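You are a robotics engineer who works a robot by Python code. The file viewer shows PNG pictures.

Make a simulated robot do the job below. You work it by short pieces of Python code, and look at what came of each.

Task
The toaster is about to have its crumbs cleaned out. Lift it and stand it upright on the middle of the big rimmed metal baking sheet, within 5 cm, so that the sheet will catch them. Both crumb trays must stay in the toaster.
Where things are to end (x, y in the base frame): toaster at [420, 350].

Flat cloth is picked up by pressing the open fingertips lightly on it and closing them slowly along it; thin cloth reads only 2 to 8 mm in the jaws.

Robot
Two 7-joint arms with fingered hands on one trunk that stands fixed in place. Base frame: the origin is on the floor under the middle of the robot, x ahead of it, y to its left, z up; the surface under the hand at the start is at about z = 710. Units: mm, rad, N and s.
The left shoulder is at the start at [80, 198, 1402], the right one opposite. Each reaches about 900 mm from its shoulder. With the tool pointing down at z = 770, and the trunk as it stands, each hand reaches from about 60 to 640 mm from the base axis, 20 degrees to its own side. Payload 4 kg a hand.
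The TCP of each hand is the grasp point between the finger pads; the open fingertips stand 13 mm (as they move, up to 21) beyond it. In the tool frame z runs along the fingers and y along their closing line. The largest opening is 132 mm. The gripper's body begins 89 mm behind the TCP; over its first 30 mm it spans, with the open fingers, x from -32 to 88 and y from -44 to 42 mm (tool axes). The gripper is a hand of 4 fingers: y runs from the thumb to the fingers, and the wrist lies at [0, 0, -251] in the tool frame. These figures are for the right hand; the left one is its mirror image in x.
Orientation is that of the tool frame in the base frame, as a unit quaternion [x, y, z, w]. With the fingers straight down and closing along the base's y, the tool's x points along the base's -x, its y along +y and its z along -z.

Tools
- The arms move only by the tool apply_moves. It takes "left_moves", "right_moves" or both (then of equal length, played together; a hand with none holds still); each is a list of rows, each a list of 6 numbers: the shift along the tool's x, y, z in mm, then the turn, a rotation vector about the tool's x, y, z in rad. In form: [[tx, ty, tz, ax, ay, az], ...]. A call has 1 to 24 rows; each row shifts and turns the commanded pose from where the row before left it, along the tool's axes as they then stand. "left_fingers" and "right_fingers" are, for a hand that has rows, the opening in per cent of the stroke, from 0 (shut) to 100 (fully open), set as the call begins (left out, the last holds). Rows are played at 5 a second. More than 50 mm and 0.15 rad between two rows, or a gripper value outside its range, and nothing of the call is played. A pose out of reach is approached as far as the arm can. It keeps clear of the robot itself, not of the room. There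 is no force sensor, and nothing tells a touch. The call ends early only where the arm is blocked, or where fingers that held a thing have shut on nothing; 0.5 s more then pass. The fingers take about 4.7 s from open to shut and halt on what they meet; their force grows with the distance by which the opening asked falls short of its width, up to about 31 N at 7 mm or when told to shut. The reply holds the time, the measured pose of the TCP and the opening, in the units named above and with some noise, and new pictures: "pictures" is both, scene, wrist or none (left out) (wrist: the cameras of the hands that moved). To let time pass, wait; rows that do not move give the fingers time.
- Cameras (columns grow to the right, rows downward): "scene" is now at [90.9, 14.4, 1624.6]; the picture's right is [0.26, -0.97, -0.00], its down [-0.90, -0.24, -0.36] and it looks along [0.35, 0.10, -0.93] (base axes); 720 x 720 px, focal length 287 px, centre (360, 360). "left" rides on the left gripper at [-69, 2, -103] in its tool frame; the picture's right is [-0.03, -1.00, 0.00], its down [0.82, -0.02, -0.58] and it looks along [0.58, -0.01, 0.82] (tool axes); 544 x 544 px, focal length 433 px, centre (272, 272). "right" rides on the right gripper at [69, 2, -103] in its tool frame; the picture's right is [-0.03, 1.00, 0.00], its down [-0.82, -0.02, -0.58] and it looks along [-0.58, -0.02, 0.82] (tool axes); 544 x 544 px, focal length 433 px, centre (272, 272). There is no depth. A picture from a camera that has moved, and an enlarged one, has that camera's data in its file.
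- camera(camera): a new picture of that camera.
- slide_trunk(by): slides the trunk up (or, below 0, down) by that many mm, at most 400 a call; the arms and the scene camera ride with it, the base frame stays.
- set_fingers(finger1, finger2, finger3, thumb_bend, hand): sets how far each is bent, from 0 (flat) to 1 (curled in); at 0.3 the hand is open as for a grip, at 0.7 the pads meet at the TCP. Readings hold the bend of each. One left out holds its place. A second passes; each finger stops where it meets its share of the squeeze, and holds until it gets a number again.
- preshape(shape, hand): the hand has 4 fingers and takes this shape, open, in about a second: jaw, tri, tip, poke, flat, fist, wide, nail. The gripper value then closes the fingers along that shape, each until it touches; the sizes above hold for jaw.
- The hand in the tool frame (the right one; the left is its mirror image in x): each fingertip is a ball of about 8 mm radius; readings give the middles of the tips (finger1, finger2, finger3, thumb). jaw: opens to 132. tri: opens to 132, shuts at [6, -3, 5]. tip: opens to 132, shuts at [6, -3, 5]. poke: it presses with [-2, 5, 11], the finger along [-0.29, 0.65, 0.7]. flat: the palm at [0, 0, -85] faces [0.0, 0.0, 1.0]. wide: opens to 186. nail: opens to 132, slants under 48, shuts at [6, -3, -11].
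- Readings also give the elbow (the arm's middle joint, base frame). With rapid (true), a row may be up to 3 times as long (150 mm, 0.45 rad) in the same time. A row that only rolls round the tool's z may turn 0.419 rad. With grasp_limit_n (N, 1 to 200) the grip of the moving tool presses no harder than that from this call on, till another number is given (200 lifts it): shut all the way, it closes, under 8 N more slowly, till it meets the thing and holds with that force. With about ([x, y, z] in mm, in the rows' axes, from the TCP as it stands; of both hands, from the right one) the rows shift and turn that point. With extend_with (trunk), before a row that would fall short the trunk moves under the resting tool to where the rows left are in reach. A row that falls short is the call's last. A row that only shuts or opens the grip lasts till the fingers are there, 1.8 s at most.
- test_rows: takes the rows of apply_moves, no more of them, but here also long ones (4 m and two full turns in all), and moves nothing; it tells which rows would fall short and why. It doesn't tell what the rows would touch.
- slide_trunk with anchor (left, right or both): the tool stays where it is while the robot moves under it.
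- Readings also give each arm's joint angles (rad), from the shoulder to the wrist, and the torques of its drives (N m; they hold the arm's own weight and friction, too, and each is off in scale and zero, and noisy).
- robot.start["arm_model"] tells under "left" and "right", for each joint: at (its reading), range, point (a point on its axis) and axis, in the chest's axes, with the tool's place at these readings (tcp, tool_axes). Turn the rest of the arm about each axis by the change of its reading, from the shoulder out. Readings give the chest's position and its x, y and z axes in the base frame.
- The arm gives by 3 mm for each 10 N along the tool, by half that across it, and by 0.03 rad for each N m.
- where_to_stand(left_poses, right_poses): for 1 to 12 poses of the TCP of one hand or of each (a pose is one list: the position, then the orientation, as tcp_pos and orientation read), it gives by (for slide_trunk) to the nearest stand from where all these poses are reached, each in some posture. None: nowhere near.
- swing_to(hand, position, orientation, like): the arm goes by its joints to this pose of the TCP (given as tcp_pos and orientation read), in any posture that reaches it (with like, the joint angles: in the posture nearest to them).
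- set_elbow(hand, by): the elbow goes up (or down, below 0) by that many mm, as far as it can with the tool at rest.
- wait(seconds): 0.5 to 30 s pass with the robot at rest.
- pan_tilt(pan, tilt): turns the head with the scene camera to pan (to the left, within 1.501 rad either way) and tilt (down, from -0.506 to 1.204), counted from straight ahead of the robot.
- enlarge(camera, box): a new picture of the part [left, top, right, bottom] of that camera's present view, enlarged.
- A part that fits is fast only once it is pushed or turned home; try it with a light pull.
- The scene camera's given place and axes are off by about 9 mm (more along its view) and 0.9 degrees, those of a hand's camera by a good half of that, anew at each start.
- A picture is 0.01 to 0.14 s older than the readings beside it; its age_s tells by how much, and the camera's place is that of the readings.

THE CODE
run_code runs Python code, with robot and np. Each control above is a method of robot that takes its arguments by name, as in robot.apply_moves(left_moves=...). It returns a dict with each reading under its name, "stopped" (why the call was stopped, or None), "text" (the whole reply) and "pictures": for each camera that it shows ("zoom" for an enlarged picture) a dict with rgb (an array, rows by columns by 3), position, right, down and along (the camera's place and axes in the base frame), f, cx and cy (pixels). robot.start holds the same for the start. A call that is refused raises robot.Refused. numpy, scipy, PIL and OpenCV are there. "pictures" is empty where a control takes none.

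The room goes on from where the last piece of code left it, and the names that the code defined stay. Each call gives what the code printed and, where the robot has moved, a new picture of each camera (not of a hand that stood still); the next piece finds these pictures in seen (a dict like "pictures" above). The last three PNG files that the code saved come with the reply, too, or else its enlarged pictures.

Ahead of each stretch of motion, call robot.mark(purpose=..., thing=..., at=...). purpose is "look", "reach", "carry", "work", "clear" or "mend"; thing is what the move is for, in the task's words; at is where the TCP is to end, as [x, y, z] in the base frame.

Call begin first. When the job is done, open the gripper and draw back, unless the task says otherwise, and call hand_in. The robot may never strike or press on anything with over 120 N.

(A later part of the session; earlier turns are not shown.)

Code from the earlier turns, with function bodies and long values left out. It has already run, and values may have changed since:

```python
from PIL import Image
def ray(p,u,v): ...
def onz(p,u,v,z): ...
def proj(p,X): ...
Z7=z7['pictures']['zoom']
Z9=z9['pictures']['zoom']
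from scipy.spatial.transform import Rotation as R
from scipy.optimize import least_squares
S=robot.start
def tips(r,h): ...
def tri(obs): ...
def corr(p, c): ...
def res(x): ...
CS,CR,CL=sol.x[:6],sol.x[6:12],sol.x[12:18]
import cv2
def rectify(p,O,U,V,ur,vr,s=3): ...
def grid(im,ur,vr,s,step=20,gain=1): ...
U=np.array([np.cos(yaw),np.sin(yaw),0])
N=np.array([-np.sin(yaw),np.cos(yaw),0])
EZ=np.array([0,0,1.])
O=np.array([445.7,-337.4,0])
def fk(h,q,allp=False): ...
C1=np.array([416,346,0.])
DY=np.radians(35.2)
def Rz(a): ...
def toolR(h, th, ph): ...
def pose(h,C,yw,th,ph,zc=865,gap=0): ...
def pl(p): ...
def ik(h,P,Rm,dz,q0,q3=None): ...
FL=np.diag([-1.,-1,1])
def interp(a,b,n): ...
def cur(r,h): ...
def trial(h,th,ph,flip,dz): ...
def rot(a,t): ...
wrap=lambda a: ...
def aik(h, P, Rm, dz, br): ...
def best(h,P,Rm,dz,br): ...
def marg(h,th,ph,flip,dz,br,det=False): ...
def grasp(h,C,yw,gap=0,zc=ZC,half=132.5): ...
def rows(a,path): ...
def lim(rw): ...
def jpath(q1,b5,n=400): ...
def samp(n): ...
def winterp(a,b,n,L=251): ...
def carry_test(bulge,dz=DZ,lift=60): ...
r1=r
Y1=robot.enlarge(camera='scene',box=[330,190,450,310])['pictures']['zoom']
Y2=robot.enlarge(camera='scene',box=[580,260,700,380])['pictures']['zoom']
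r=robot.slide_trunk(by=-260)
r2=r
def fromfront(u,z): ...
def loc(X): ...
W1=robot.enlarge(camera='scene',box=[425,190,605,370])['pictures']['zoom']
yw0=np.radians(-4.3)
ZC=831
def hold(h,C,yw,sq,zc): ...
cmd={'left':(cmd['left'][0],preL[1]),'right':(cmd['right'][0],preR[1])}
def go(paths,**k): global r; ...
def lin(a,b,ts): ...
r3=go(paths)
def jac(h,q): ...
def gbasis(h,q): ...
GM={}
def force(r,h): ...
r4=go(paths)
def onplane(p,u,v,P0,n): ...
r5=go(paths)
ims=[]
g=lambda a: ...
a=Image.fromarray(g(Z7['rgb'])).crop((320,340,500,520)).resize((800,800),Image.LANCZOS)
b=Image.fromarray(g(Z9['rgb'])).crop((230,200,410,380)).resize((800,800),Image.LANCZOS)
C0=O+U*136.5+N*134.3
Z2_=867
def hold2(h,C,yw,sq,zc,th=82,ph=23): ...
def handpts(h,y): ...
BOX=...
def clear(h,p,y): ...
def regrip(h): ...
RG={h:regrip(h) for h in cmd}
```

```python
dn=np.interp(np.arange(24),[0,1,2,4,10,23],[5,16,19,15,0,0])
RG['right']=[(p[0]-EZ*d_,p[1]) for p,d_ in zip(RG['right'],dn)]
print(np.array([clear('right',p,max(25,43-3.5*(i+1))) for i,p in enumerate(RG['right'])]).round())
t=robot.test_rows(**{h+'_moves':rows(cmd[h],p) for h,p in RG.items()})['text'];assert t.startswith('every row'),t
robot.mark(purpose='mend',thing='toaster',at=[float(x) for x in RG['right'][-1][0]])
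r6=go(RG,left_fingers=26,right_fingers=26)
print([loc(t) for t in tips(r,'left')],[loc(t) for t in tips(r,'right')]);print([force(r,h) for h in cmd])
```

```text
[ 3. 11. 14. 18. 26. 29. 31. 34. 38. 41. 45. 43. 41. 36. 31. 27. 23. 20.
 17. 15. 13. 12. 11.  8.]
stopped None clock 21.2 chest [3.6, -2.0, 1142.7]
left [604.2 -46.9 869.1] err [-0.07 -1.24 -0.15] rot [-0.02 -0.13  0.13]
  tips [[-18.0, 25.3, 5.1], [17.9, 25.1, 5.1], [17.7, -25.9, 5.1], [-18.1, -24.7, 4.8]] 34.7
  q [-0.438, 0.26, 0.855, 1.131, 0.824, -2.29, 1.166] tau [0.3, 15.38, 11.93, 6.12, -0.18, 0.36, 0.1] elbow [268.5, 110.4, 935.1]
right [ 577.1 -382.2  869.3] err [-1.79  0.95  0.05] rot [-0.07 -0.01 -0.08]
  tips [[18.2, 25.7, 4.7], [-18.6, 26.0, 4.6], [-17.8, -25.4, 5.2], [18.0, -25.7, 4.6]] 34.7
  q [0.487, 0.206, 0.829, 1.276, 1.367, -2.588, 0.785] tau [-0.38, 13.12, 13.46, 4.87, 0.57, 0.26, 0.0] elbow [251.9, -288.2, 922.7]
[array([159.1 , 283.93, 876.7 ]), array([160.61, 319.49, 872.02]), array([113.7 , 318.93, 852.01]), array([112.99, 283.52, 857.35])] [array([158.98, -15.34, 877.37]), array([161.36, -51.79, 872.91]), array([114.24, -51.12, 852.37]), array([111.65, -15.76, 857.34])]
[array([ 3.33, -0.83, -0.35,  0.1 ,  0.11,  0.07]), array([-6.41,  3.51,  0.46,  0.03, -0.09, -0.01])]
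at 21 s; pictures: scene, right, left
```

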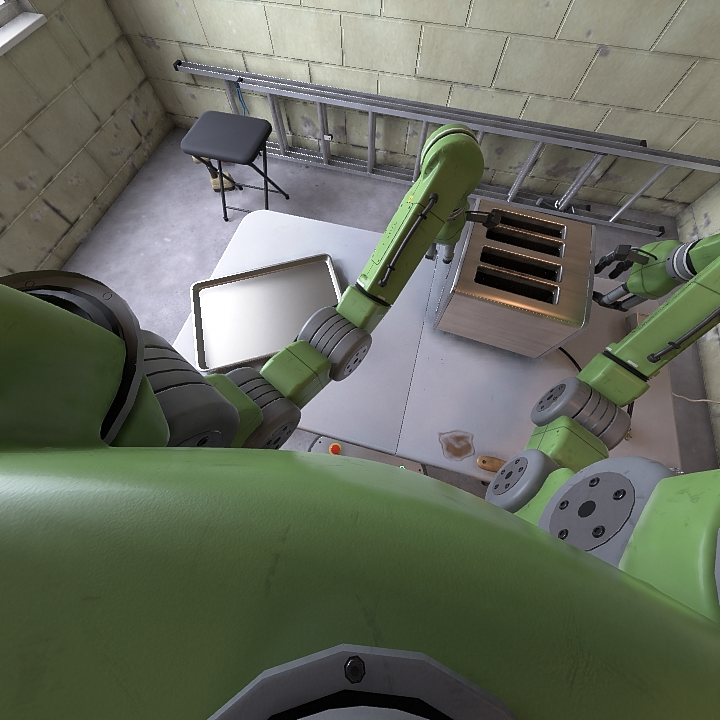

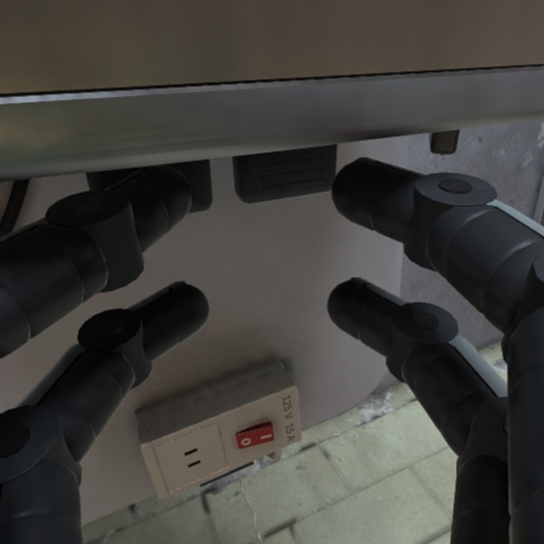

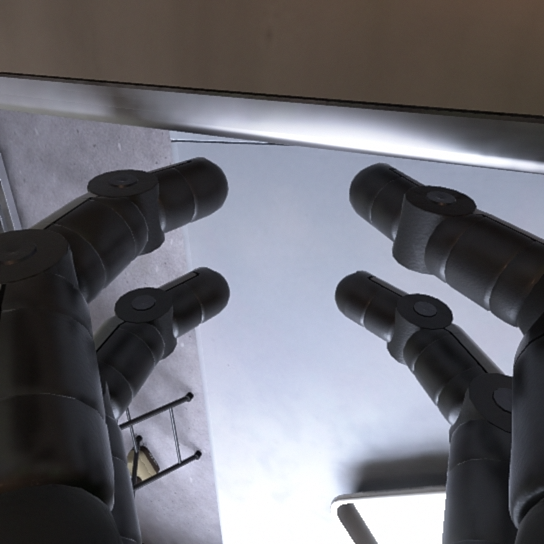

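```python
seen6=dict(seen)
SH=robot.enlarge(camera='scene',box=[180,230,360,410])['pictures']['zoom']
F6={h:force(r6,h) for h in cmd}
paths={h:[hold2(h,C0,yw0,s,Z2_) for s in(-4,0,3,6)] for h in cmd}
robot.mark(purpose='reach',thing='toaster',at=[float(x) for x in paths['right'][-1][0]])
r7=go(paths)
print([loc(t) for t in tips(r,'left')],[loc(t) for t in tips(r,'right')]);print([force(r,h)-F6[h] for h in cmd])
```

```text
stopped None clock 22.2 chest [2.5, -1.1, 1141.3]
left [604.4 -56.  870.1] err [1.33 5.62 0.85] rot [ 0.37 -0.05  0.29]
  tips [[-17.5, 23.6, 4.9], [17.9, 25.1, 5.1], [17.7, -25.9, 5.1], [-18.1, -24.7, 4.8]] 35.1
  q [-0.463, 0.283, 0.845, 1.107, 0.801, -2.278, 1.178] tau [-4.74, 15.97, 13.34, 6.85, 2.31, 2.47, 0.11] elbow [271.3, 105.0, 939.3]
right [ 577.9 -370.2  869.7] err [-2.19 -3.    0.45] rot [-0.46  0.01 -0.58]
  tips [[18.2, 25.7, 4.7], [-18.6, 26.0, 4.6], [-17.8, -25.4, 5.2], [18.0, -25.7, 4.6]] 34.0
  q [0.459, 0.183, 0.85, 1.285, 1.347, -2.592, 0.812] tau [-8.13, 12.1, 12.57, 4.92, 3.68, 2.56, -0.13] elbow [253.9, -282.1, 921.8]
[array([158.47, 275.4 , 876.99]), array([161.5 , 310.48, 873.08]), array([114.55, 309.93, 853.17]), array([113.95, 274.48, 858.27])] [array([158.98,  -3.47, 877.65]), array([161.04, -39.97, 873.44]), array([113.93, -39.03, 852.88]), array([111.64,  -3.61, 857.61])]
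[array([-3.66, -8.48,  1.06, -0.3 , -0.08, -0.03]), array([ 3.25, 13.74, -0.32, -0.2 ,  0.01,  0.02])]
at 22 s; pictures: scene, right, left, 132_zoom.png
```

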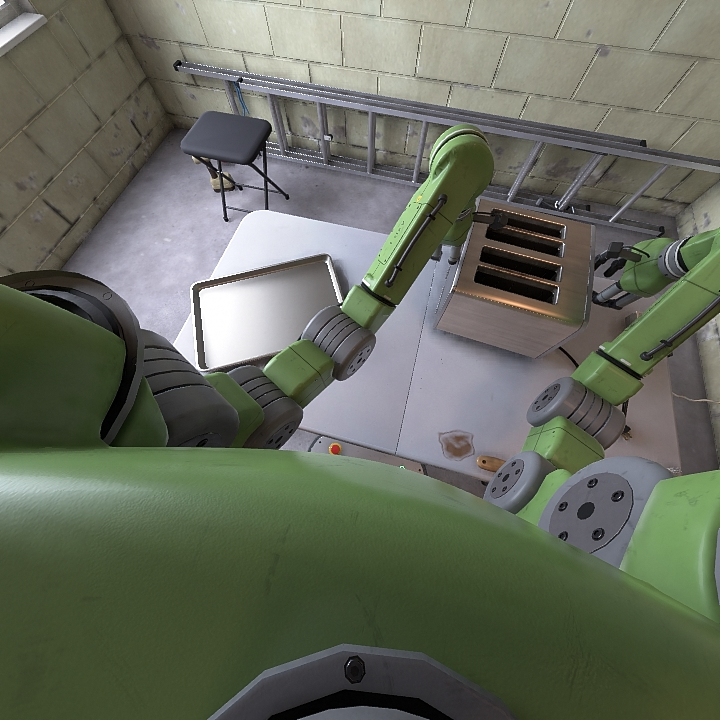

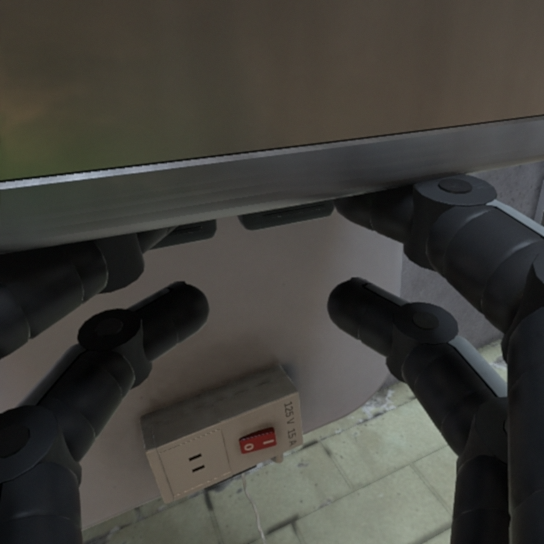

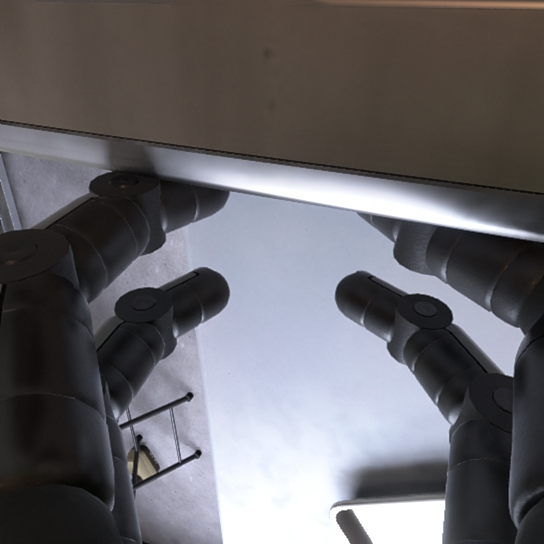

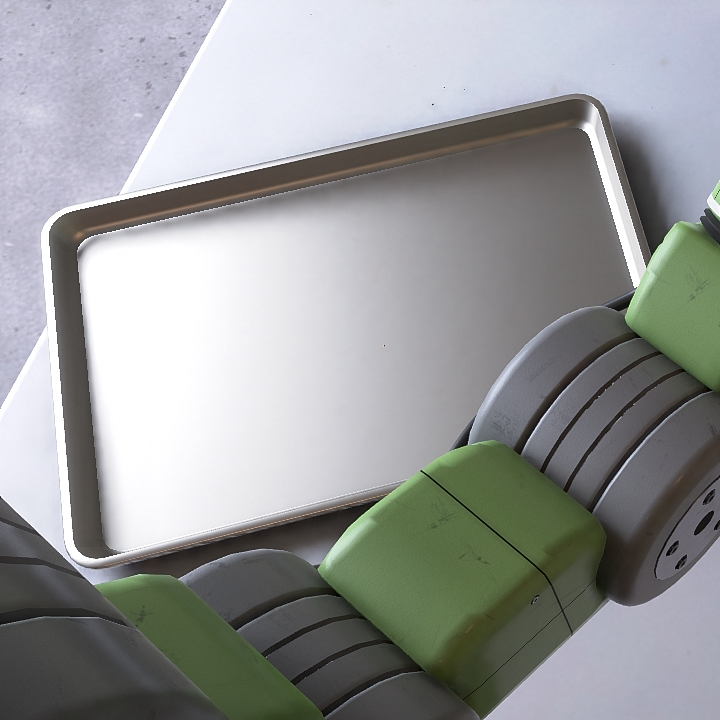

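```python
C0=O+U*136.5+N*135.6;C0[2]=0
paths={h:[hold2(h,C0,yw0,s,Z2_) for s in(10,14,18)] for h in cmd}
robot.mark(purpose='reach',thing='toaster',at=[float(x) for x in paths['right'][-1][0]])
r8=go(paths)
print([loc(t) for t in tips(r,'left')],[loc(t) for t in tips(r,'right')]);print([force(r,h)-F6[h] for h in cmd])
```

```text
stopped None clock 23.3 chest [2.1, -3.5, 1141.1]
left [603.7 -58.5 870.5] err [ 1.43 13.79  1.25] rot [ 1.18 -0.02  1.19]
  tips [[-17.6, 23.0, 4.7], [17.9, 25.1, 5.1], [17.7, -25.9, 5.1], [-17.6, -25.6, 6.8]] 33.7
  q [-0.469, 0.29, 0.845, 1.098, 0.782, -2.281, 1.19] tau [-19.32, 18.19, 12.63, 7.05, 8.11, 7.81, -0.04] elbow [273.4, 100.3, 939.6]
right [ 576.4 -369.9  869.8] err [ -4.69 -15.96   0.55] rot [-1.22  0.38 -2.12]
  tips [[17.6, 26.9, 4.6], [-18.6, 26.0, 4.6], [-17.8, -25.4, 5.2], [17.5, -24.6, 5.0]] 34.0
  q [0.443, 0.166, 0.864, 1.297, 1.318, -2.592, 0.836] tau [-24.63, 8.92, 11.41, 4.06, 11.0, 7.27, -0.52] elbow [252.1, -279.8, 921.5]
[array([157.63, 273.03, 877.06]), array([160.73, 308.3 , 873.69]), array([113.76, 307.29, 853.83]), array([113.7 , 272.02, 856.2 ])] [array([159.07,  -4.49, 877.86]), array([159.05, -40.45, 873.65]), array([111.87, -38.52, 853.32]), array([111.74,  -3.47, 857.58])]
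[array([ -2.95, -35.79,  -1.84,  -0.03,  -0.22,  -0.04]), array([ 5.58, 45.35, -0.43, -0.37,  0.15,  0.32])]
at 23 s; pictures: scene
```

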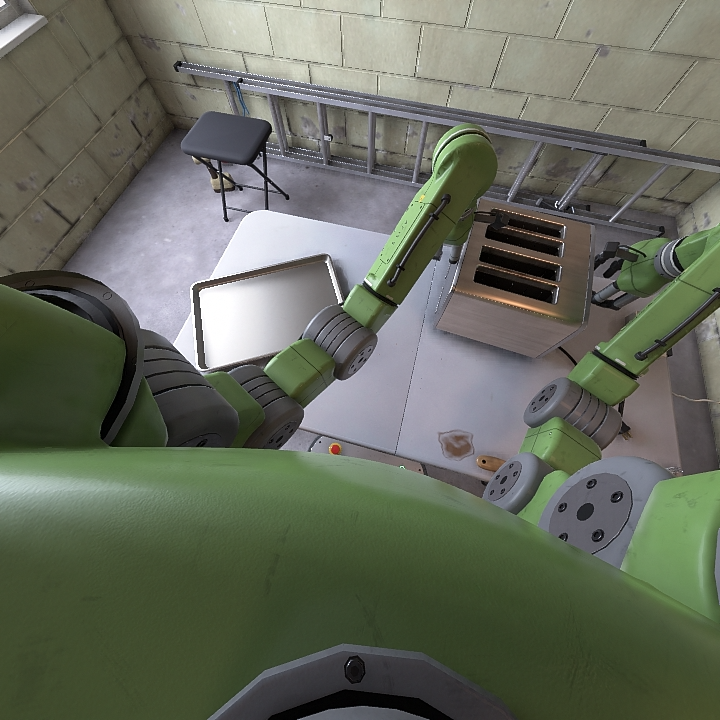

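```python
ref={h:robot.camera(camera=h)['pictures'][h] for h in cmd}
SQ=18
paths={h:[hold2(h,C0,yw0,SQ,Z2_+d_) for d_ in(3,8,14,20)] for h in cmd}
robot.mark(purpose='carry',thing='toaster',at=[float(x) for x in paths['right'][-1][0]])
r9=go(paths)
print([loc(t) for t in tips(r,'left')],[loc(t) for t in tips(r,'right')]);print([force(r,h)-F6[h] for h in cmd])
Image.fromarray(np.hstack([ref['right']['rgb'],ref['left']['rgb']])).save('ref.png')
```

```text
stopped None clock 24.6 chest [6.7, -2.9, 1140.9]
left [605.3 -53.9 876.9] err [  3.03  18.39 -12.35] rot [2.57 0.44 0.61]
  tips [[-18.0, 24.8, 5.7], [17.9, 25.1, 5.1], [17.7, -25.9, 5.1], [-17.6, -25.6, 6.8]] 33.7
  q [-0.475, 0.302, 0.876, 1.07, 0.803, -2.335, 1.21] tau [-21.6, 27.52, 20.92, 12.47, 9.22, 9.41, 0.43] elbow [274.6, 97.8, 950.8]
right [ 575.9 -366.4  881.5] err [ -5.19 -12.46  -7.75] rot [-1.91  1.11 -1.47]
  tips [[17.9, 21.7, 4.7], [-18.6, 26.0, 4.6], [-17.8, -25.4, 5.2], [19.7, -28.0, 5.6]] 35.2
  q [0.436, 0.157, 0.941, 1.248, 1.36, -2.658, 0.885] tau [-22.43, 16.42, 18.68, 9.0, 10.65, 8.54, -0.1] elbow [255.3, -282.9, 930.1]
[array([160.77, 276.88, 882.61]), array([162.16, 312.68, 880.23]), array([114.99, 312.6 , 860.85]), array([114.59, 277.29, 862.39])] [array([153.4 ,  -0.31, 887.  ]), array([158.53, -36.66, 885.27]), array([111.08, -35.52, 865.49]), array([107.61,   1.85, 867.68])]
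[array([ -5.65, -40.08,  14.41,  -0.31,   0.01,   0.18]), array([ 4.05, 43.03, 13.53, -0.07, -0.07, -0.04])]
at 25 s; pictures: scene, right, left, ref.png
```

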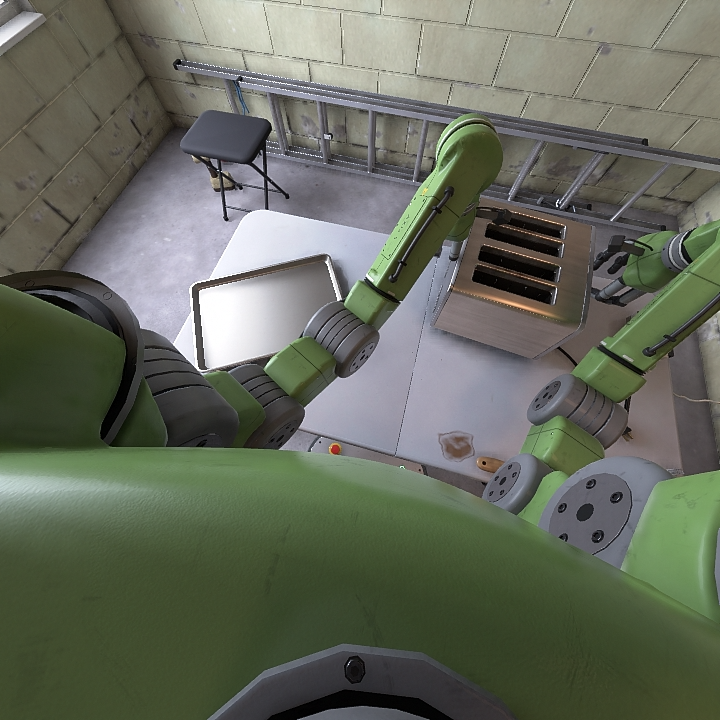

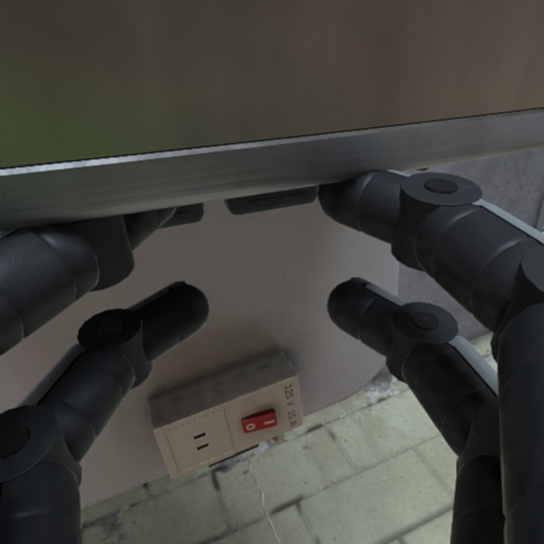

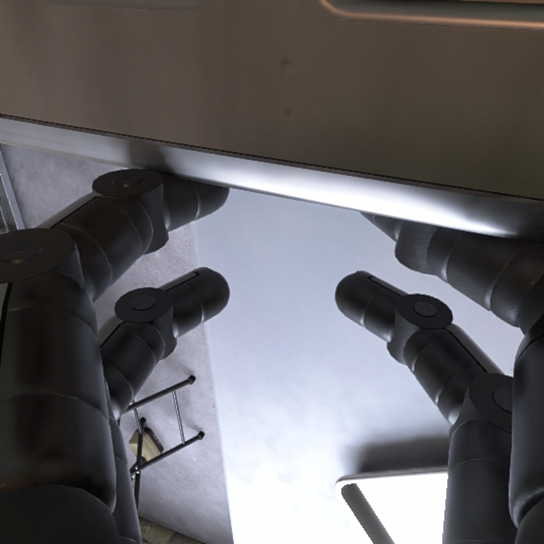

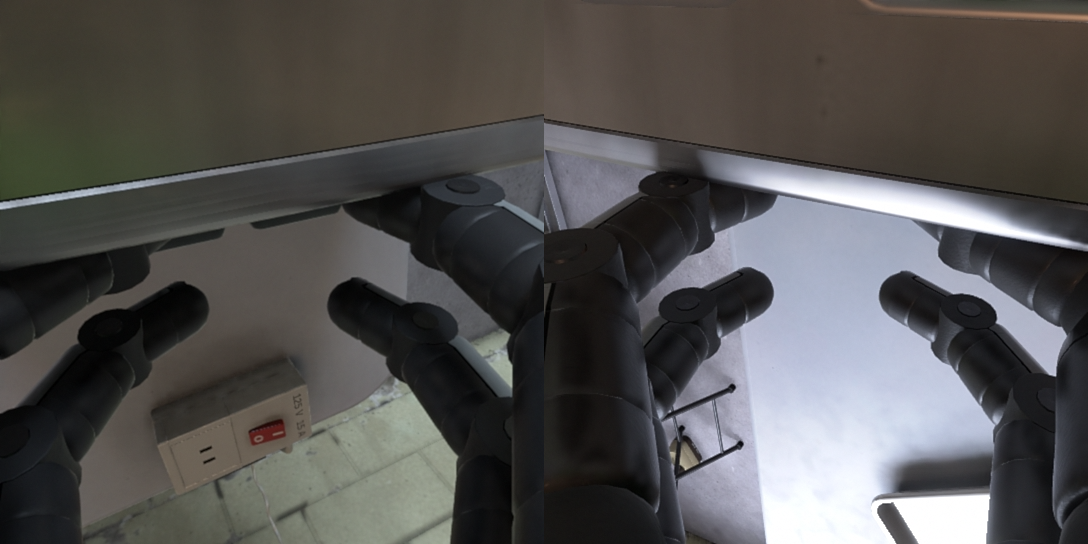

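```python
now={h:robot.camera(camera=h)['pictures'][h] for h in cmd}
Image.fromarray(np.hstack([now['right']['rgb'],now['left']['rgb']])).save('now.png')
W3=robot.enlarge(camera='scene',box=[425,190,605,370])['pictures']['zoom']
Image.fromarray(np.hstack([W1['rgb'],W3['rgb']])).save('w.png')
print(r8['chest axes'],r9['chest axes'])
C0a=O+U*136.5+N*133.3;C0b=O+U*136.5+N*134.3
data=[(r3,lambda h:hold(h,C0a,yw0,6,ZC)),(r4,lambda h:hold(h,C0a,yw0,11,ZC+16)),(r5,lambda h:hold(h,C0a,yw0,11,ZC+26)),(r7,lambda h:hold2(h,C0b,yw0,6,Z2_)),(r8,lambda h:hold2(h,C0,yw0,18,Z2_)),(r9,lambda h:hold2(h,C0,yw0,18,Z2_+20))]
for h in cmd:
    B=np.vstack([gbasis(h,x[h+'_joint angles']) for x in(S,r1,r2,r6)]);y=np.concatenate([x[h+'_joint torques'] for x in(S,r1,r2,r6)])
    GM[h]=np.linalg.lstsq(B,y,rcond=None)[0]
AA=[];bb=[]
for x,f in data:
    for h in cmd:
        q=x[h+'_joint angles'];A,P,p,T=jac(h,q);t=np.array(x[h+'_joint torques'])-gbasis(h,q)@GM[h]
        J=np.vstack([np.array([np.cross(A[i],p-P[i]) for i in range(7)]).T*1000,A.T*200])
        c=cur(x,h);g_=f(h);AA.append(-J*t);bb.append(np.r_[c[0]-g_[0],200*R.from_matrix(c[1]@g_[1].T).as_rotvec()])
from scipy.optimize import nnls
cj,rn=nnls(np.vstack(AA),np.concatenate(bb));print(cj*1000,rn/np.sqrt(72))
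for a,b in zip(AA,bb): print(b,a@cj)
```

```text
[[1.0, -0.0001, -0.0019], [0.0001, 1.0, 0.0027], [0.0019, -0.0027, 1.0]] [[1.0, 0.0003, -0.0057], [-0.0003, 1.0, 0.0025], [0.0057, -0.0025, 1.0]]
[ 0.8   0.41  1.61  0.59  2.04  1.32 27.35] 2.017005152974379
[ 0.82  8.71  0.3  -0.1  -0.19 -0.87] [ 2.95  5.44  0.36  0.08 -0.34  2.36]
[-4.24 -5.58  1.2   0.38 -0.85  0.57] [-0.9  -5.98  1.42 -0.27  0.08 -2.33]
[ 1.32 14.2  -6.9   0.89  0.67 -0.23] [ 3.28  9.63 -7.48  1.63  1.31  3.89]
[ -3.49 -11.56  -3.8   -2.18   0.35   1.  ] [-2.69 -8.89 -2.73 -1.36  0.97 -3.58]
[ 2.62 12.   -6.9   7.47  0.08 -0.64] [ 2.69  7.45 -6.27  4.24 -3.09  2.46]
[-2.39 -8.76 -1.8  -9.77 -0.89  1.73] [-1.55 -7.38 -0.26 -4.78 -3.51 -2.22]
[ 1.33  5.62  0.85  1.28 -0.16  1.  ] [ 1.04  3.77 -1.4   1.68  0.11  0.7 ]
[-2.19 -3.    0.45 -1.62  0.05 -2.01] [-1.64 -5.37  0.35 -1.25  0.54 -2.76]
[ 1.43 13.79  1.25  4.12 -0.08  4.16] [ 4.74 14.02 -1.58  4.38 -0.35  5.01]
[ -4.69 -15.96   0.55  -4.24   1.31  -7.39] [ -5.15 -16.37   1.    -3.6    1.69  -9.11]
[  3.03  18.39 -12.35   8.96   1.53   2.11] [  3.14  17.03 -11.97   7.92   2.82   3.28]
[ -5.19 -12.46  -7.75  -6.68   3.86  -5.13] [ -6.72 -14.76  -7.19  -3.22   4.76  -6.56]
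at 25 s; pictures: now.png, w.png
```

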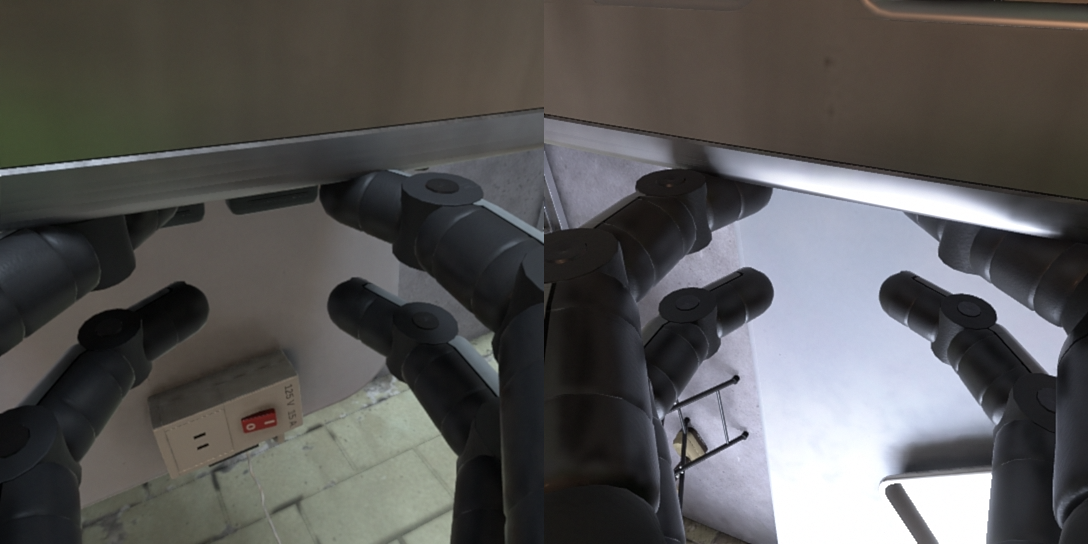

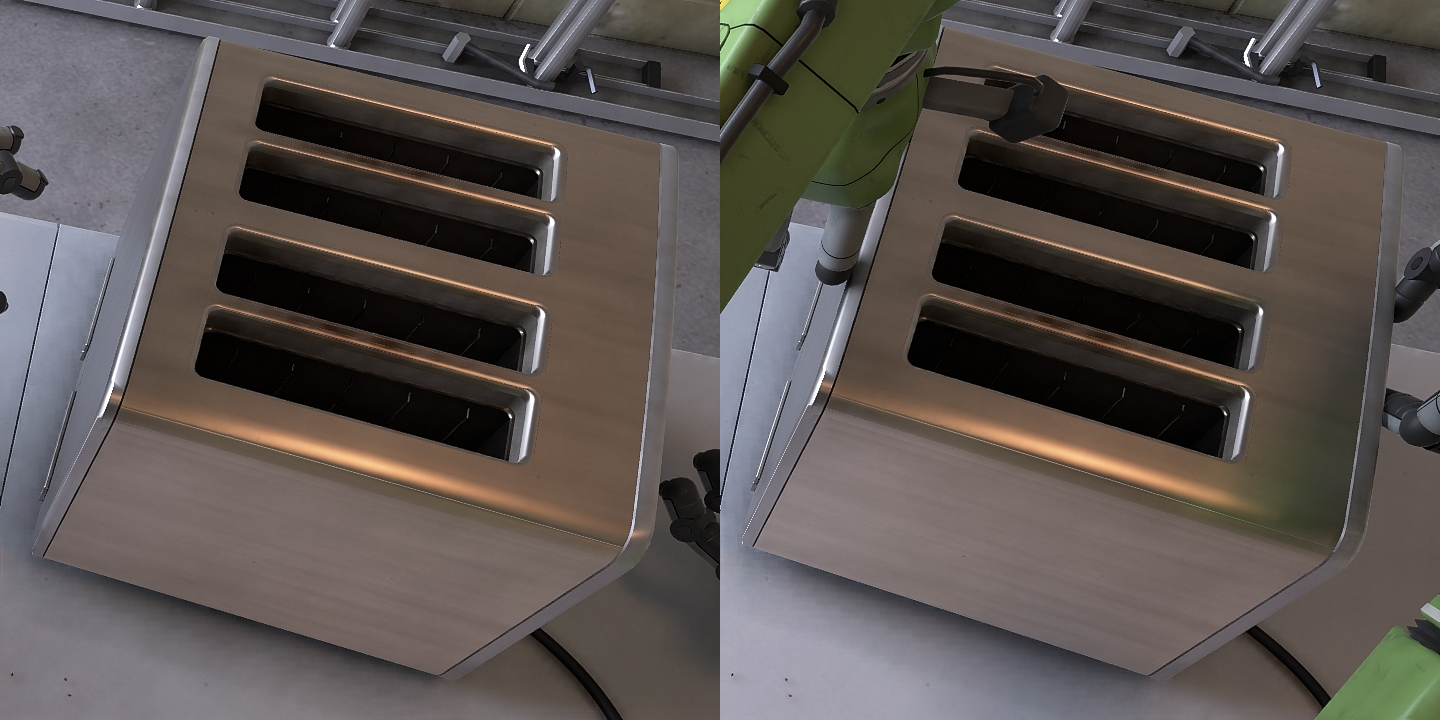

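```python
cW1=corr(W1,CS)
def ztop(u): return 898-4.5*((u-137)/125)**2
def toppt(p,u,v):
    X=onz(p,u,v,897)
    for _ in range(3): X=onz(p,u,v,ztop(loc(X)[0]))
    return X
tp=[(219,40),(660,144),(198,374),(524,460),(531,392),(540,374),(541,309),(547,273),(552,216),(556,147),(216,292),(232,229),(212,309),(240,198),(254,143)]
sp=[(44,557),(441,674),(122,408),(622,547)]
MP=np.array([toppt(cW1,*a) for a in tp]+[onplane(cW1,*a,O,U) for a in sp]);UV=np.array(tp+sp,float)
CT=O+U*137+N*135+EZ*810
gr=lambda p:cv2.cvtColor(np.ascontiguousarray(p['rgb']).astype(np.uint8),cv2.COLOR_RGB2GRAY)
def match(a,b,uv,guess,w=14,s=22):
    u,v=map(int,uv);gu,gv=map(int,guess);T=a[v-w:v+w+1,u-w:u+w+1];bp=cv2.copyMakeBorder(b,60,60,60,60,cv2.BORDER_REPLICATE)
    m=cv2.matchTemplate(bp[gv+60-w-s:gv+60+w+s+1,gu+60-w-s:gu+60+w+s+1],T,cv2.TM_CCOEFF_NORMED);_,sc,_,l=cv2.minMaxLoc(m)
    return gu+l[0]-s,gv+l[1]-s,sc
def pnp(p,X,uv,x0=np.zeros(6)):
    f=lambda x:np.ravel([proj(p,CT+x[:3]+R.from_rotvec(np.radians(x[3:])).apply(a-CT))-b for a,b in zip(X,uv)])
    s=least_squares(f,x0,loss='soft_l1');return s.x,np.abs(s.fun).mean()
M=np.array([match(gr(W1),gr(W3),a,a) for a in UV]);ok=M[:,2]>.75
x,e=pnp(corr(W3,CS),MP[ok],M[ok,:2]);print(ok.sum(),x,e)
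def intoaster(X,x): return loc(CT+R.from_rotvec(np.radians(x[3:])).inv().apply(X-CT-x[:3]))
for h in cmd: print(h,[intoaster(t,x) for t in tips(r9,h)[[0,3]]],[loc(t) for t in tips(r8,h)[[0,3]]])
```

```text
17 [ 0.62  4.06  1.04  0.48 -0.05 -1.28] 0.44679707114093503
left [array([157.4 , 273.87, 880.41]), array([111.22, 273.08, 860.2 ])] [array([157.63, 273.03, 877.06]), array([113.7 , 272.02, 856.2 ])]
right [array([156.24,  -3.37, 887.12]), array([110.41,  -2.4 , 867.8 ])] [array([159.07,  -4.49, 877.86]), array([111.74,  -3.47, 857.58])]
at 25 s; pictures: none, as the robot has not moved
```

```python
r10=robot.wait(seconds=0.5);r=r10;print(r['text'])
F6={h:force(r6,h) for h in cmd}
for x_ in (r8,r9,r10): print([force(x_,h)-F6[h] for h in cmd])
W4=robot.enlarge(camera='scene',box=[425,190,605,370])['pictures']['zoom']
M=np.array([match(gr(W1),gr(W4),a,a) for a in UV]);ok=M[:,2]>.75
x,e=pnp(corr(W4,CS),MP[ok],M[ok,:2]);print(ok.sum(),x,e)
for h in cmd: print(h,[intoaster(t,x) for t in tips(r10,h)[[0,3]]])
a=robot.enlarge(camera='right',box=[290,100,490,300]);b=robot.enlarge(camera='left',box=[60,100,260,300])
c=robot.enlarge(camera='scene',box=[570,220,670,320])
```

```text
clock: 25.2
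left_tcp_pos: [605.4, -54.0, 876.5]
left_orientation: [0.727, 0.657, 0.098, 0.173]
left_opening: 34.9
left_shape: jaw
left_bend: [0.59, 0.6, 0.6, 0.6]
left_fingertips: [[-17.2, 26.2, 4.6], [17.9, 25.1, 5.1], [17.7, -25.9, 5.1], [-18.3, -26.1, 5.4]]
left_joint angles: [-0.475, 0.302, 0.876, 1.07, 0.801, -2.335, 1.21]
left_joint torques: [-21.3, 27.56, 20.99, 12.88, 9.08, 9.49, 0.42]
left_elbow: [274.6, 97.8, 950.8]
right_tcp_pos: [575.9, -366.4, 881.6]
right_orientation: [0.716, 0.67, 0.165, 0.106]
right_opening: 35.1
right_shape: jaw
right_bend: [0.6, 0.59, 0.6, 0.59]
right_fingertips: [[17.7, 24.2, 4.8], [-18.6, 26.0, 4.6], [-17.8, -25.4, 5.2], [19.2, -26.0, 4.4]]
right_joint angles: [0.436, 0.157, 0.942, 1.246, 1.363, -2.66, 0.887]
right_joint torques: [-21.87, 16.48, 19.17, 8.62, 10.63, 8.43, -0.09]
right_elbow: [253.8, -279.6, 931.9]
trunk travel left (down, up): [-554.0, 286.0]
chest position: [6.9, -3.0, 1141.0]
chest axes: [[1.0, 0.0, -0.006], [0.0, 1.0, 0.0025], [0.006, -0.0025, 1.0]]
head pan, tilt: [0.265, 1.201]
[array([ -2.93, -35.78,  -1.85,  -0.03,  -0.22,  -0.04]), array([ 5.63, 45.35, -0.43, -0.37,  0.15,  0.31])]
[array([ -5.64, -40.06,  14.38,  -0.31,   0.01,   0.18]), array([ 4.12, 43.02, 13.57, -0.08, -0.07, -0.05])]
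[array([ -5.35, -39.66,  14.53,  -0.39,  -0.1 ,   0.19]), array([ 3.99, 42.1 , 13.79,  0.05,  0.01,  0.01])]
17 [ 2.24  3.57  0.88  0.35 -0.1  -0.95] 0.37821170662086406
left [array([157.63, 274.75, 881.91]), array([109.52, 272.79, 861.44])]
right [array([156.22,  -3.46, 887.83]), array([109.4 ,  -2.63, 869.68])]
at 25 s; pictures: scene, 146_zoom.png, 147_zoom.png, 148_zoom.png
```

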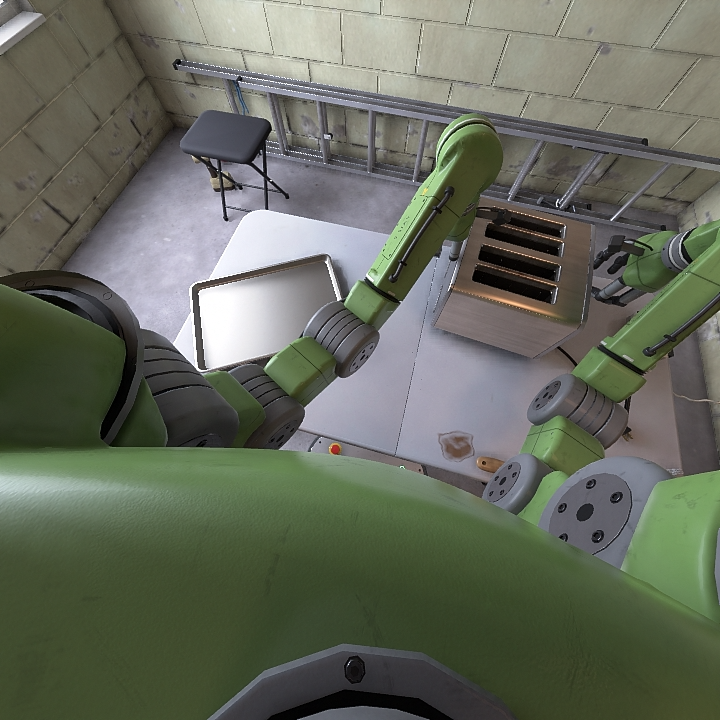

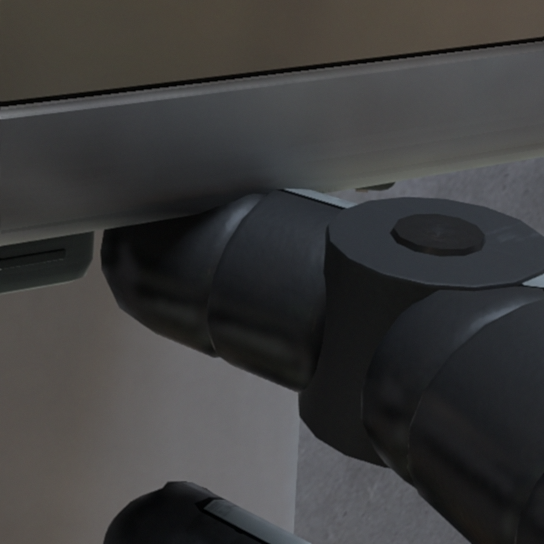

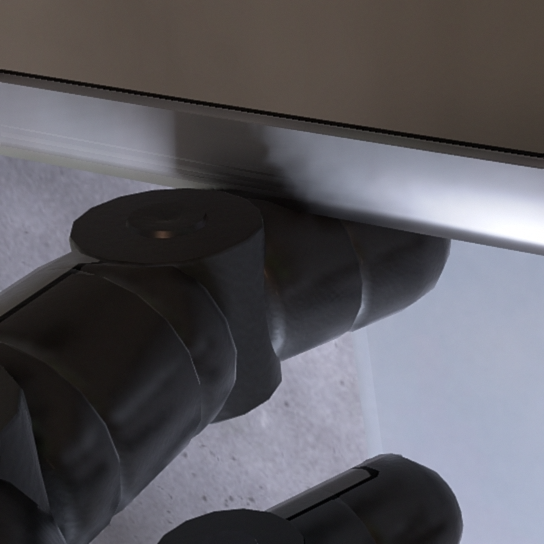

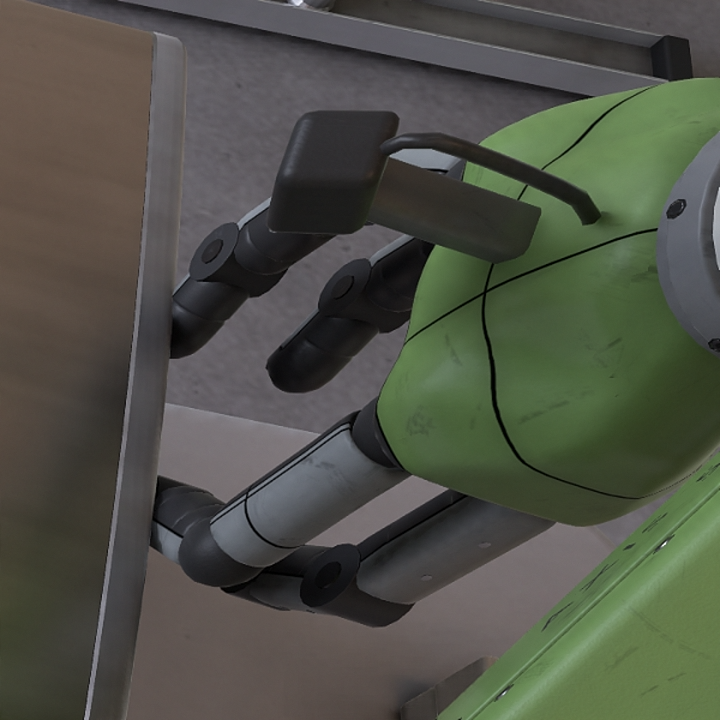

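```python
C0=O+U*138.3+N*138.5;C0[2]=0;yw0=np.radians(-5.2);Z3_=860
def H(h,C,yw,sq,z): return hold2(h,C,yw,sq,z,th=80,ph=23)
paths={}
for h in cmd:
    a=cmd[h];b=H(h,C0,yw0,-1,Z3_)
    p=lin(a,b,[.35,.7,1]);p[0]=(p[0][0]-EZ*2,p[0][1]);p[1]=(p[1][0]-EZ*1,p[1][1])
    paths[h]=p+[H(h,C0,yw0,s,Z3_) for s in(0,3,9,16,23,28)]
robot.mark(purpose='mend',thing='toaster',at=[float(x) for x in paths['right'][-1][0]])
r11=go(paths,left_fingers=13,right_fingers=13)
print([force(r,h)-F6[h] for h in cmd])
def tpose(x0=np.zeros(6)):
    W=robot.enlarge(camera='scene',box=[425,190,605,370])['pictures']['zoom'];c=corr(W,CS)
    G=[proj(c,CT+x0[:3]+R.from_rotvec(np.radians(x0[3:])).apply(a-CT)) for a in MP]
    M=np.array([match(gr(W1),gr(W),a,g_) for a,g_ in zip(UV,G)]);ok=M[:,2]>.75
    x,e=pnp(c,MP[ok],M[ok,:2]);print('toaster',ok.sum(),x,round(e,2))
    for h in cmd: print(h,[intoaster(t,x) for t in tips(r,h)[[0,3]]])
    return x
x=tpose()
```

```text
stopped stopped in row 6 (right hand): the held thing left the tool; the commanded pose is now the measured one clock 27.0 chest [2.9, -1.8, 1140.7]
left [608.6 -52.7 861. ] err [ 2.74 26.92 -0.66] rot [ 0.19 -0.17 -0.01]
  tips [[-17.2, 6.7, 1.9], [18.1, 6.8, 1.7], [18.2, -7.2, 1.2], [-17.0, -8.8, 2.9]] 13.1
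  q [-0.426, 0.264, 0.84, 1.112, 0.826, -2.22, 1.105] tau [-0.85, 14.41, 11.93, 6.65, 0.32, 0.61, 0.11] elbow [269.9, 113.1, 933.6]
right [ 577.8 -366.8  862.7] err [ -4.26 -25.67   1.04] rot [-0.5   0.13 -0.34]
  tips [[18.2, 19.2, 6.3], [-17.8, 16.6, 5.6], [-17.9, -15.4, 4.4], [18.7, -18.2, 4.7]] 18.8
  q [0.469, 0.162, 0.859, 1.269, 1.347, -2.552, 0.787] tau [-2.26, 12.88, 12.93, 5.09, 1.26, 0.84, -0.05] elbow [253.5, -283.6, 917.1]
[array([-4.3 , -0.43,  0.28, -0.15, -0.21,  0.01]), array([ 2.2 ,  2.64, -0.48, -0.1 , -0.03, -0.  ])]
toaster 16 [ 2.64  4.74 -0.05 -0.06  0.2  -0.83] 0.89
left [array([140.63, 274.56, 864.86]), array([126.8 , 274.57, 857.78])]
right [array([152.79,  -4.77, 867.12]), array([117.74,  -4.58, 853.97])]
at 27 s; pictures: scene, right, left, 151_zoom.png
```

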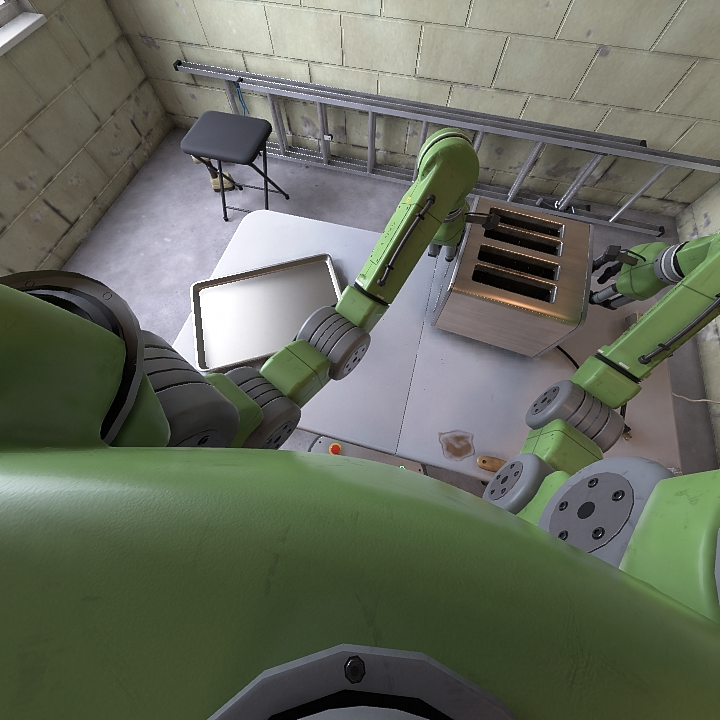

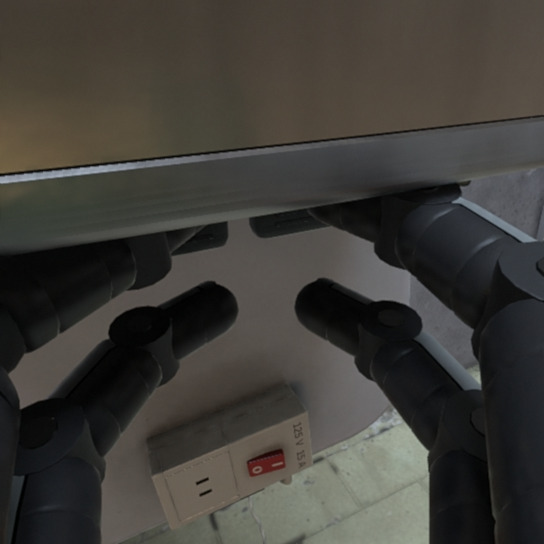

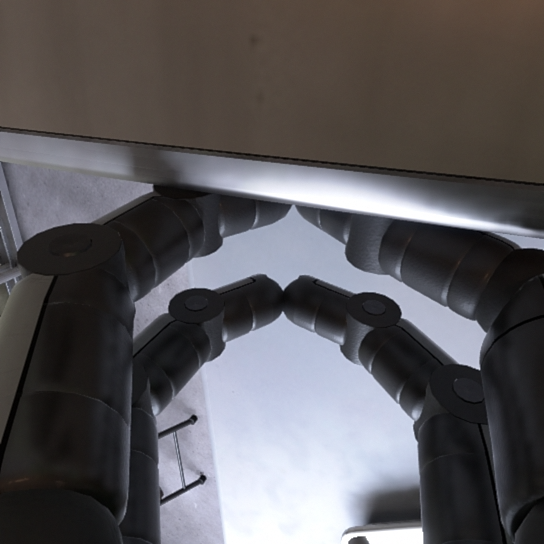

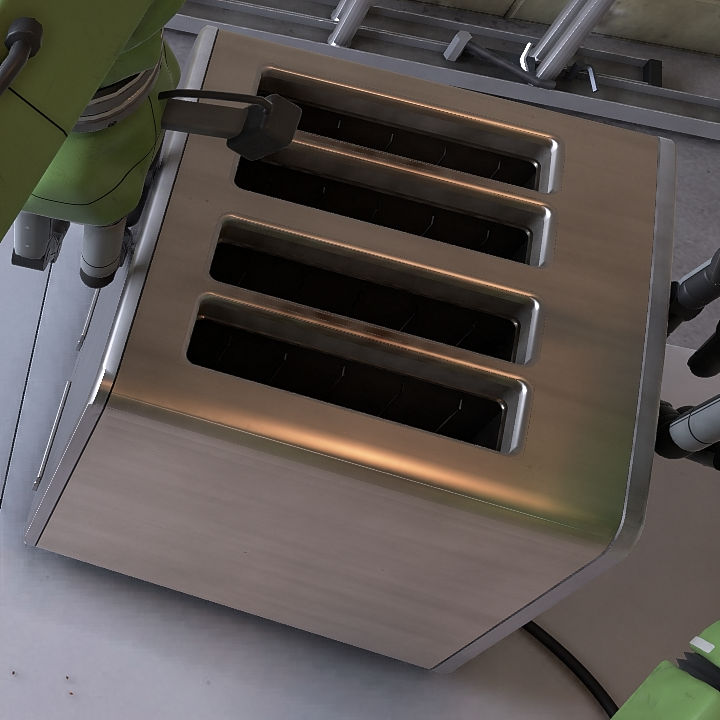

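```python
print(r11['text'])
now={h:robot.camera(camera=h) for h in cmd};print(now['left'].keys(),now['left']['text'])
Image.fromarray(np.hstack([now[h]['pictures'][h]['rgb'] for h in('right','left')])).save('now.png')
print(robot.test_rows(left_moves=[[0,0,0,0,0,0]],right_moves=[[0,0,0,0,0,0]])['text'])
print(tips(r11,'left'),tips(r11,'right'))
```

```text
clock: 27.0
left_tcp_pos: [608.6, -52.7, 861.0]
left_orientation: [0.733, 0.645, 0.073, 0.204]
left_opening: 13.1
left_shape: jaw
left_bend: [0.71, 0.71, 0.71, 0.67]
left_fingertips: [[-17.2, 6.7, 1.9], [18.1, 6.8, 1.7], [18.2, -7.2, 1.2], [-17.0, -8.8, 2.9]]
left_joint angles: [-0.426, 0.264, 0.84, 1.112, 0.826, -2.22, 1.105]
left_joint torques: [-0.85, 14.41, 11.93, 6.65, 0.32, 0.61, 0.11]
left_elbow: [269.9, 113.1, 933.6]
right_tcp_pos: [577.8, -366.8, 862.7]
right_orientation: [0.711, 0.67, 0.193, 0.092]
right_opening: 18.8
right_shape: jaw
right_bend: [0.63, 0.65, 0.65, 0.64]
right_fingertips: [[18.2, 19.2, 6.3], [-17.8, 16.6, 5.6], [-17.9, -15.4, 4.4], [18.7, -18.2, 4.7]]
right_joint angles: [0.469, 0.162, 0.859, 1.269, 1.347, -2.552, 0.787]
right_joint torques: [-2.26, 12.88, 12.93, 5.09, 1.26, 0.84, -0.05]
right_elbow: [253.5, -283.6, 917.1]
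left joints allow a turn about the tool's z of: [4.189, -2.094]
right joints allow a turn about the tool's z of: [2.618, -4.014]
trunk travel left (down, up): [-551.0, 289.0]
chest position: [2.9, -1.8, 1140.7]
chest axes: [[1.0, 0.0, -0.0025], [0.0, 1.0, 0.0011], [0.0025, -0.0011, 1.0]]
head pan, tilt: [0.265, 1.201]
stopped in row 6 (right hand): the held thing left the tool; the commanded pose is now the measured one
dict_keys(['stopped', 'text', 'taken', 'pictures']) taken
every row is in reach
left fingertips at the last pose, as now bent (base frame): [[613.0, -71.0, 865.0], [619.0, -36.0, 858.0], [606.0, -35.0, 853.0], [599.0, -70.0, 857.0]]
right fingertips at the last pose, as now bent (base frame): [[598.0, -348.0, 867.0], [594.0, -384.0, 862.0], [565.0, -381.0, 849.0], [564.0, -345.0, 854.0]]
[[612.73 -70.43 864.6 ]
 [618.31 -35.98 859.31]
 [605.32 -34.59 854.24]
 [598.94 -69.12 857.57]] [[ 598.42 -349.65  867.2 ]
 [ 594.76 -385.09  861.39]
 [ 564.93 -382.61  850.  ]
 [ 563.5  -346.17  854.17]]
at 27 s; pictures: scene, now.png
```

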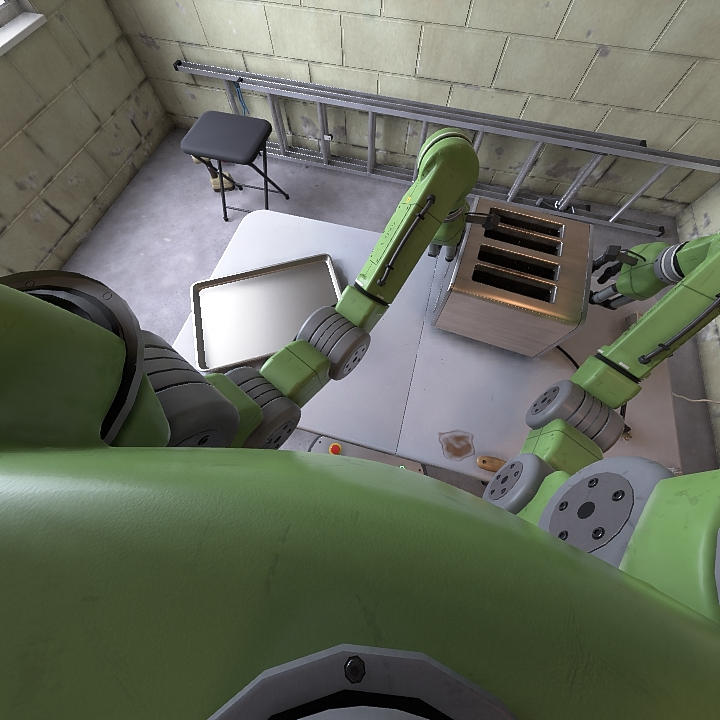

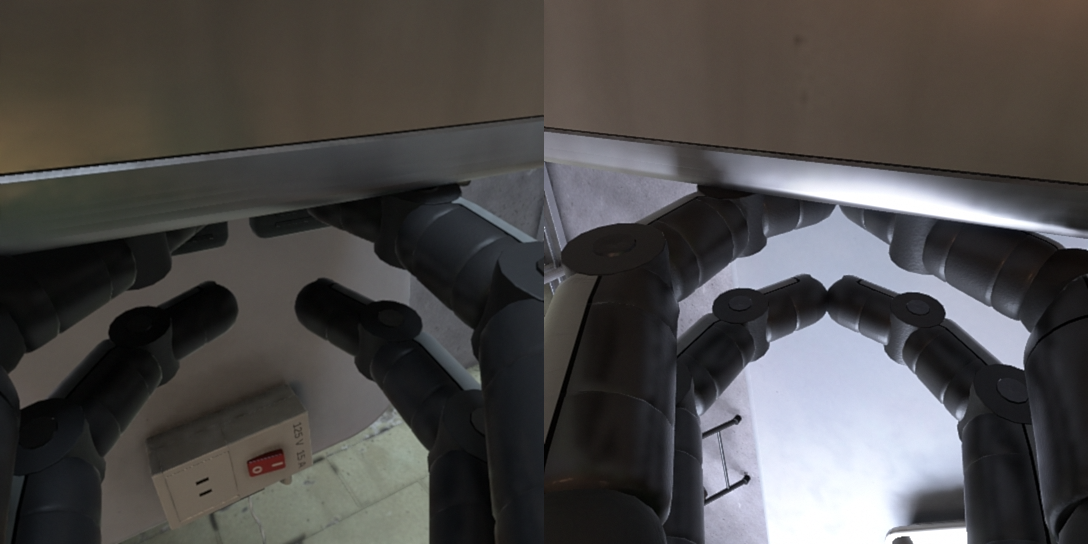

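```python
for h in cmd: cmd[h]=cur(r11,h)
C0=O+U*138.8+N*139.6;C0[2]=0;yw0=np.radians(-5.15);Z3_=861.5
paths={h:lin(cmd[h],H(h,C0,yw0,-2,Z3_),[.7,1,1,1,1])+[H(h,C0,yw0,s,Z3_) for s in(0,4,10,17,24,29)] for h in cmd}
robot.mark(purpose='mend',thing='toaster',at=[float(x) for x in paths['right'][-1][0]])
r12=go(paths,left_fingers=19,right_fingers=19)
print([force(r,h)-F6[h] for h in cmd])
x=tpose()
```

```text
stopped stopped in row 11 (right hand): the arm was blocked; the commanded pose is now the measured one clock 29.8 chest [3.1, -2.2, 1140.7]
left [610.4 -51.3 863.9] err [ 4.16 28.25  0.74] rot [ 2.17 -0.21  2.5 ]
  tips [[-18.1, 22.8, 7.1], [19.0, 20.2, 5.4], [18.1, -20.0, 5.1], [-19.0, -19.7, 5.6]] 21.7
  q [-0.449, 0.278, 0.852, 1.079, 0.773, -2.234, 1.147] tau [-1.57, 15.84, 12.55, 6.27, 0.9, 1.35, 0.18] elbow [272.8, 102.0, 943.7]
right [ 577.3 -366.8  863.1] err [ -5.55 -27.71  -0.06] rot [-1.74  0.81 -3.5 ]
  tips [[17.7, 20.2, 5.8], [-17.9, 19.9, 5.4], [-17.9, -20.6, 5.1], [18.1, -20.7, 5.3]] 25.3
  q [0.445, 0.141, 0.887, 1.269, 1.285, -2.541, 0.822] tau [-4.29, 11.09, 12.96, 5.04, 2.52, 1.43, 0.12] elbow [248.5, -276.3, 920.5]
[array([-0.27, -3.8 , -0.18, -0.17,  0.04,  0.02]), array([-2.86,  9.24,  0.68,  0.08, -0.15, -0.06])]
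toaster 17 [ 2.79  4.46 -0.41 -0.12  0.15 -0.86] 0.9
left [array([159.67, 275.46, 869.35]), array([120.02, 273.5 , 854.09])]
right [array([154.02,  -6.15, 867.9 ]), array([116.08,  -4.18, 852.73])]
at 30 s; pictures: scene, right, left, 158_zoom.png
```

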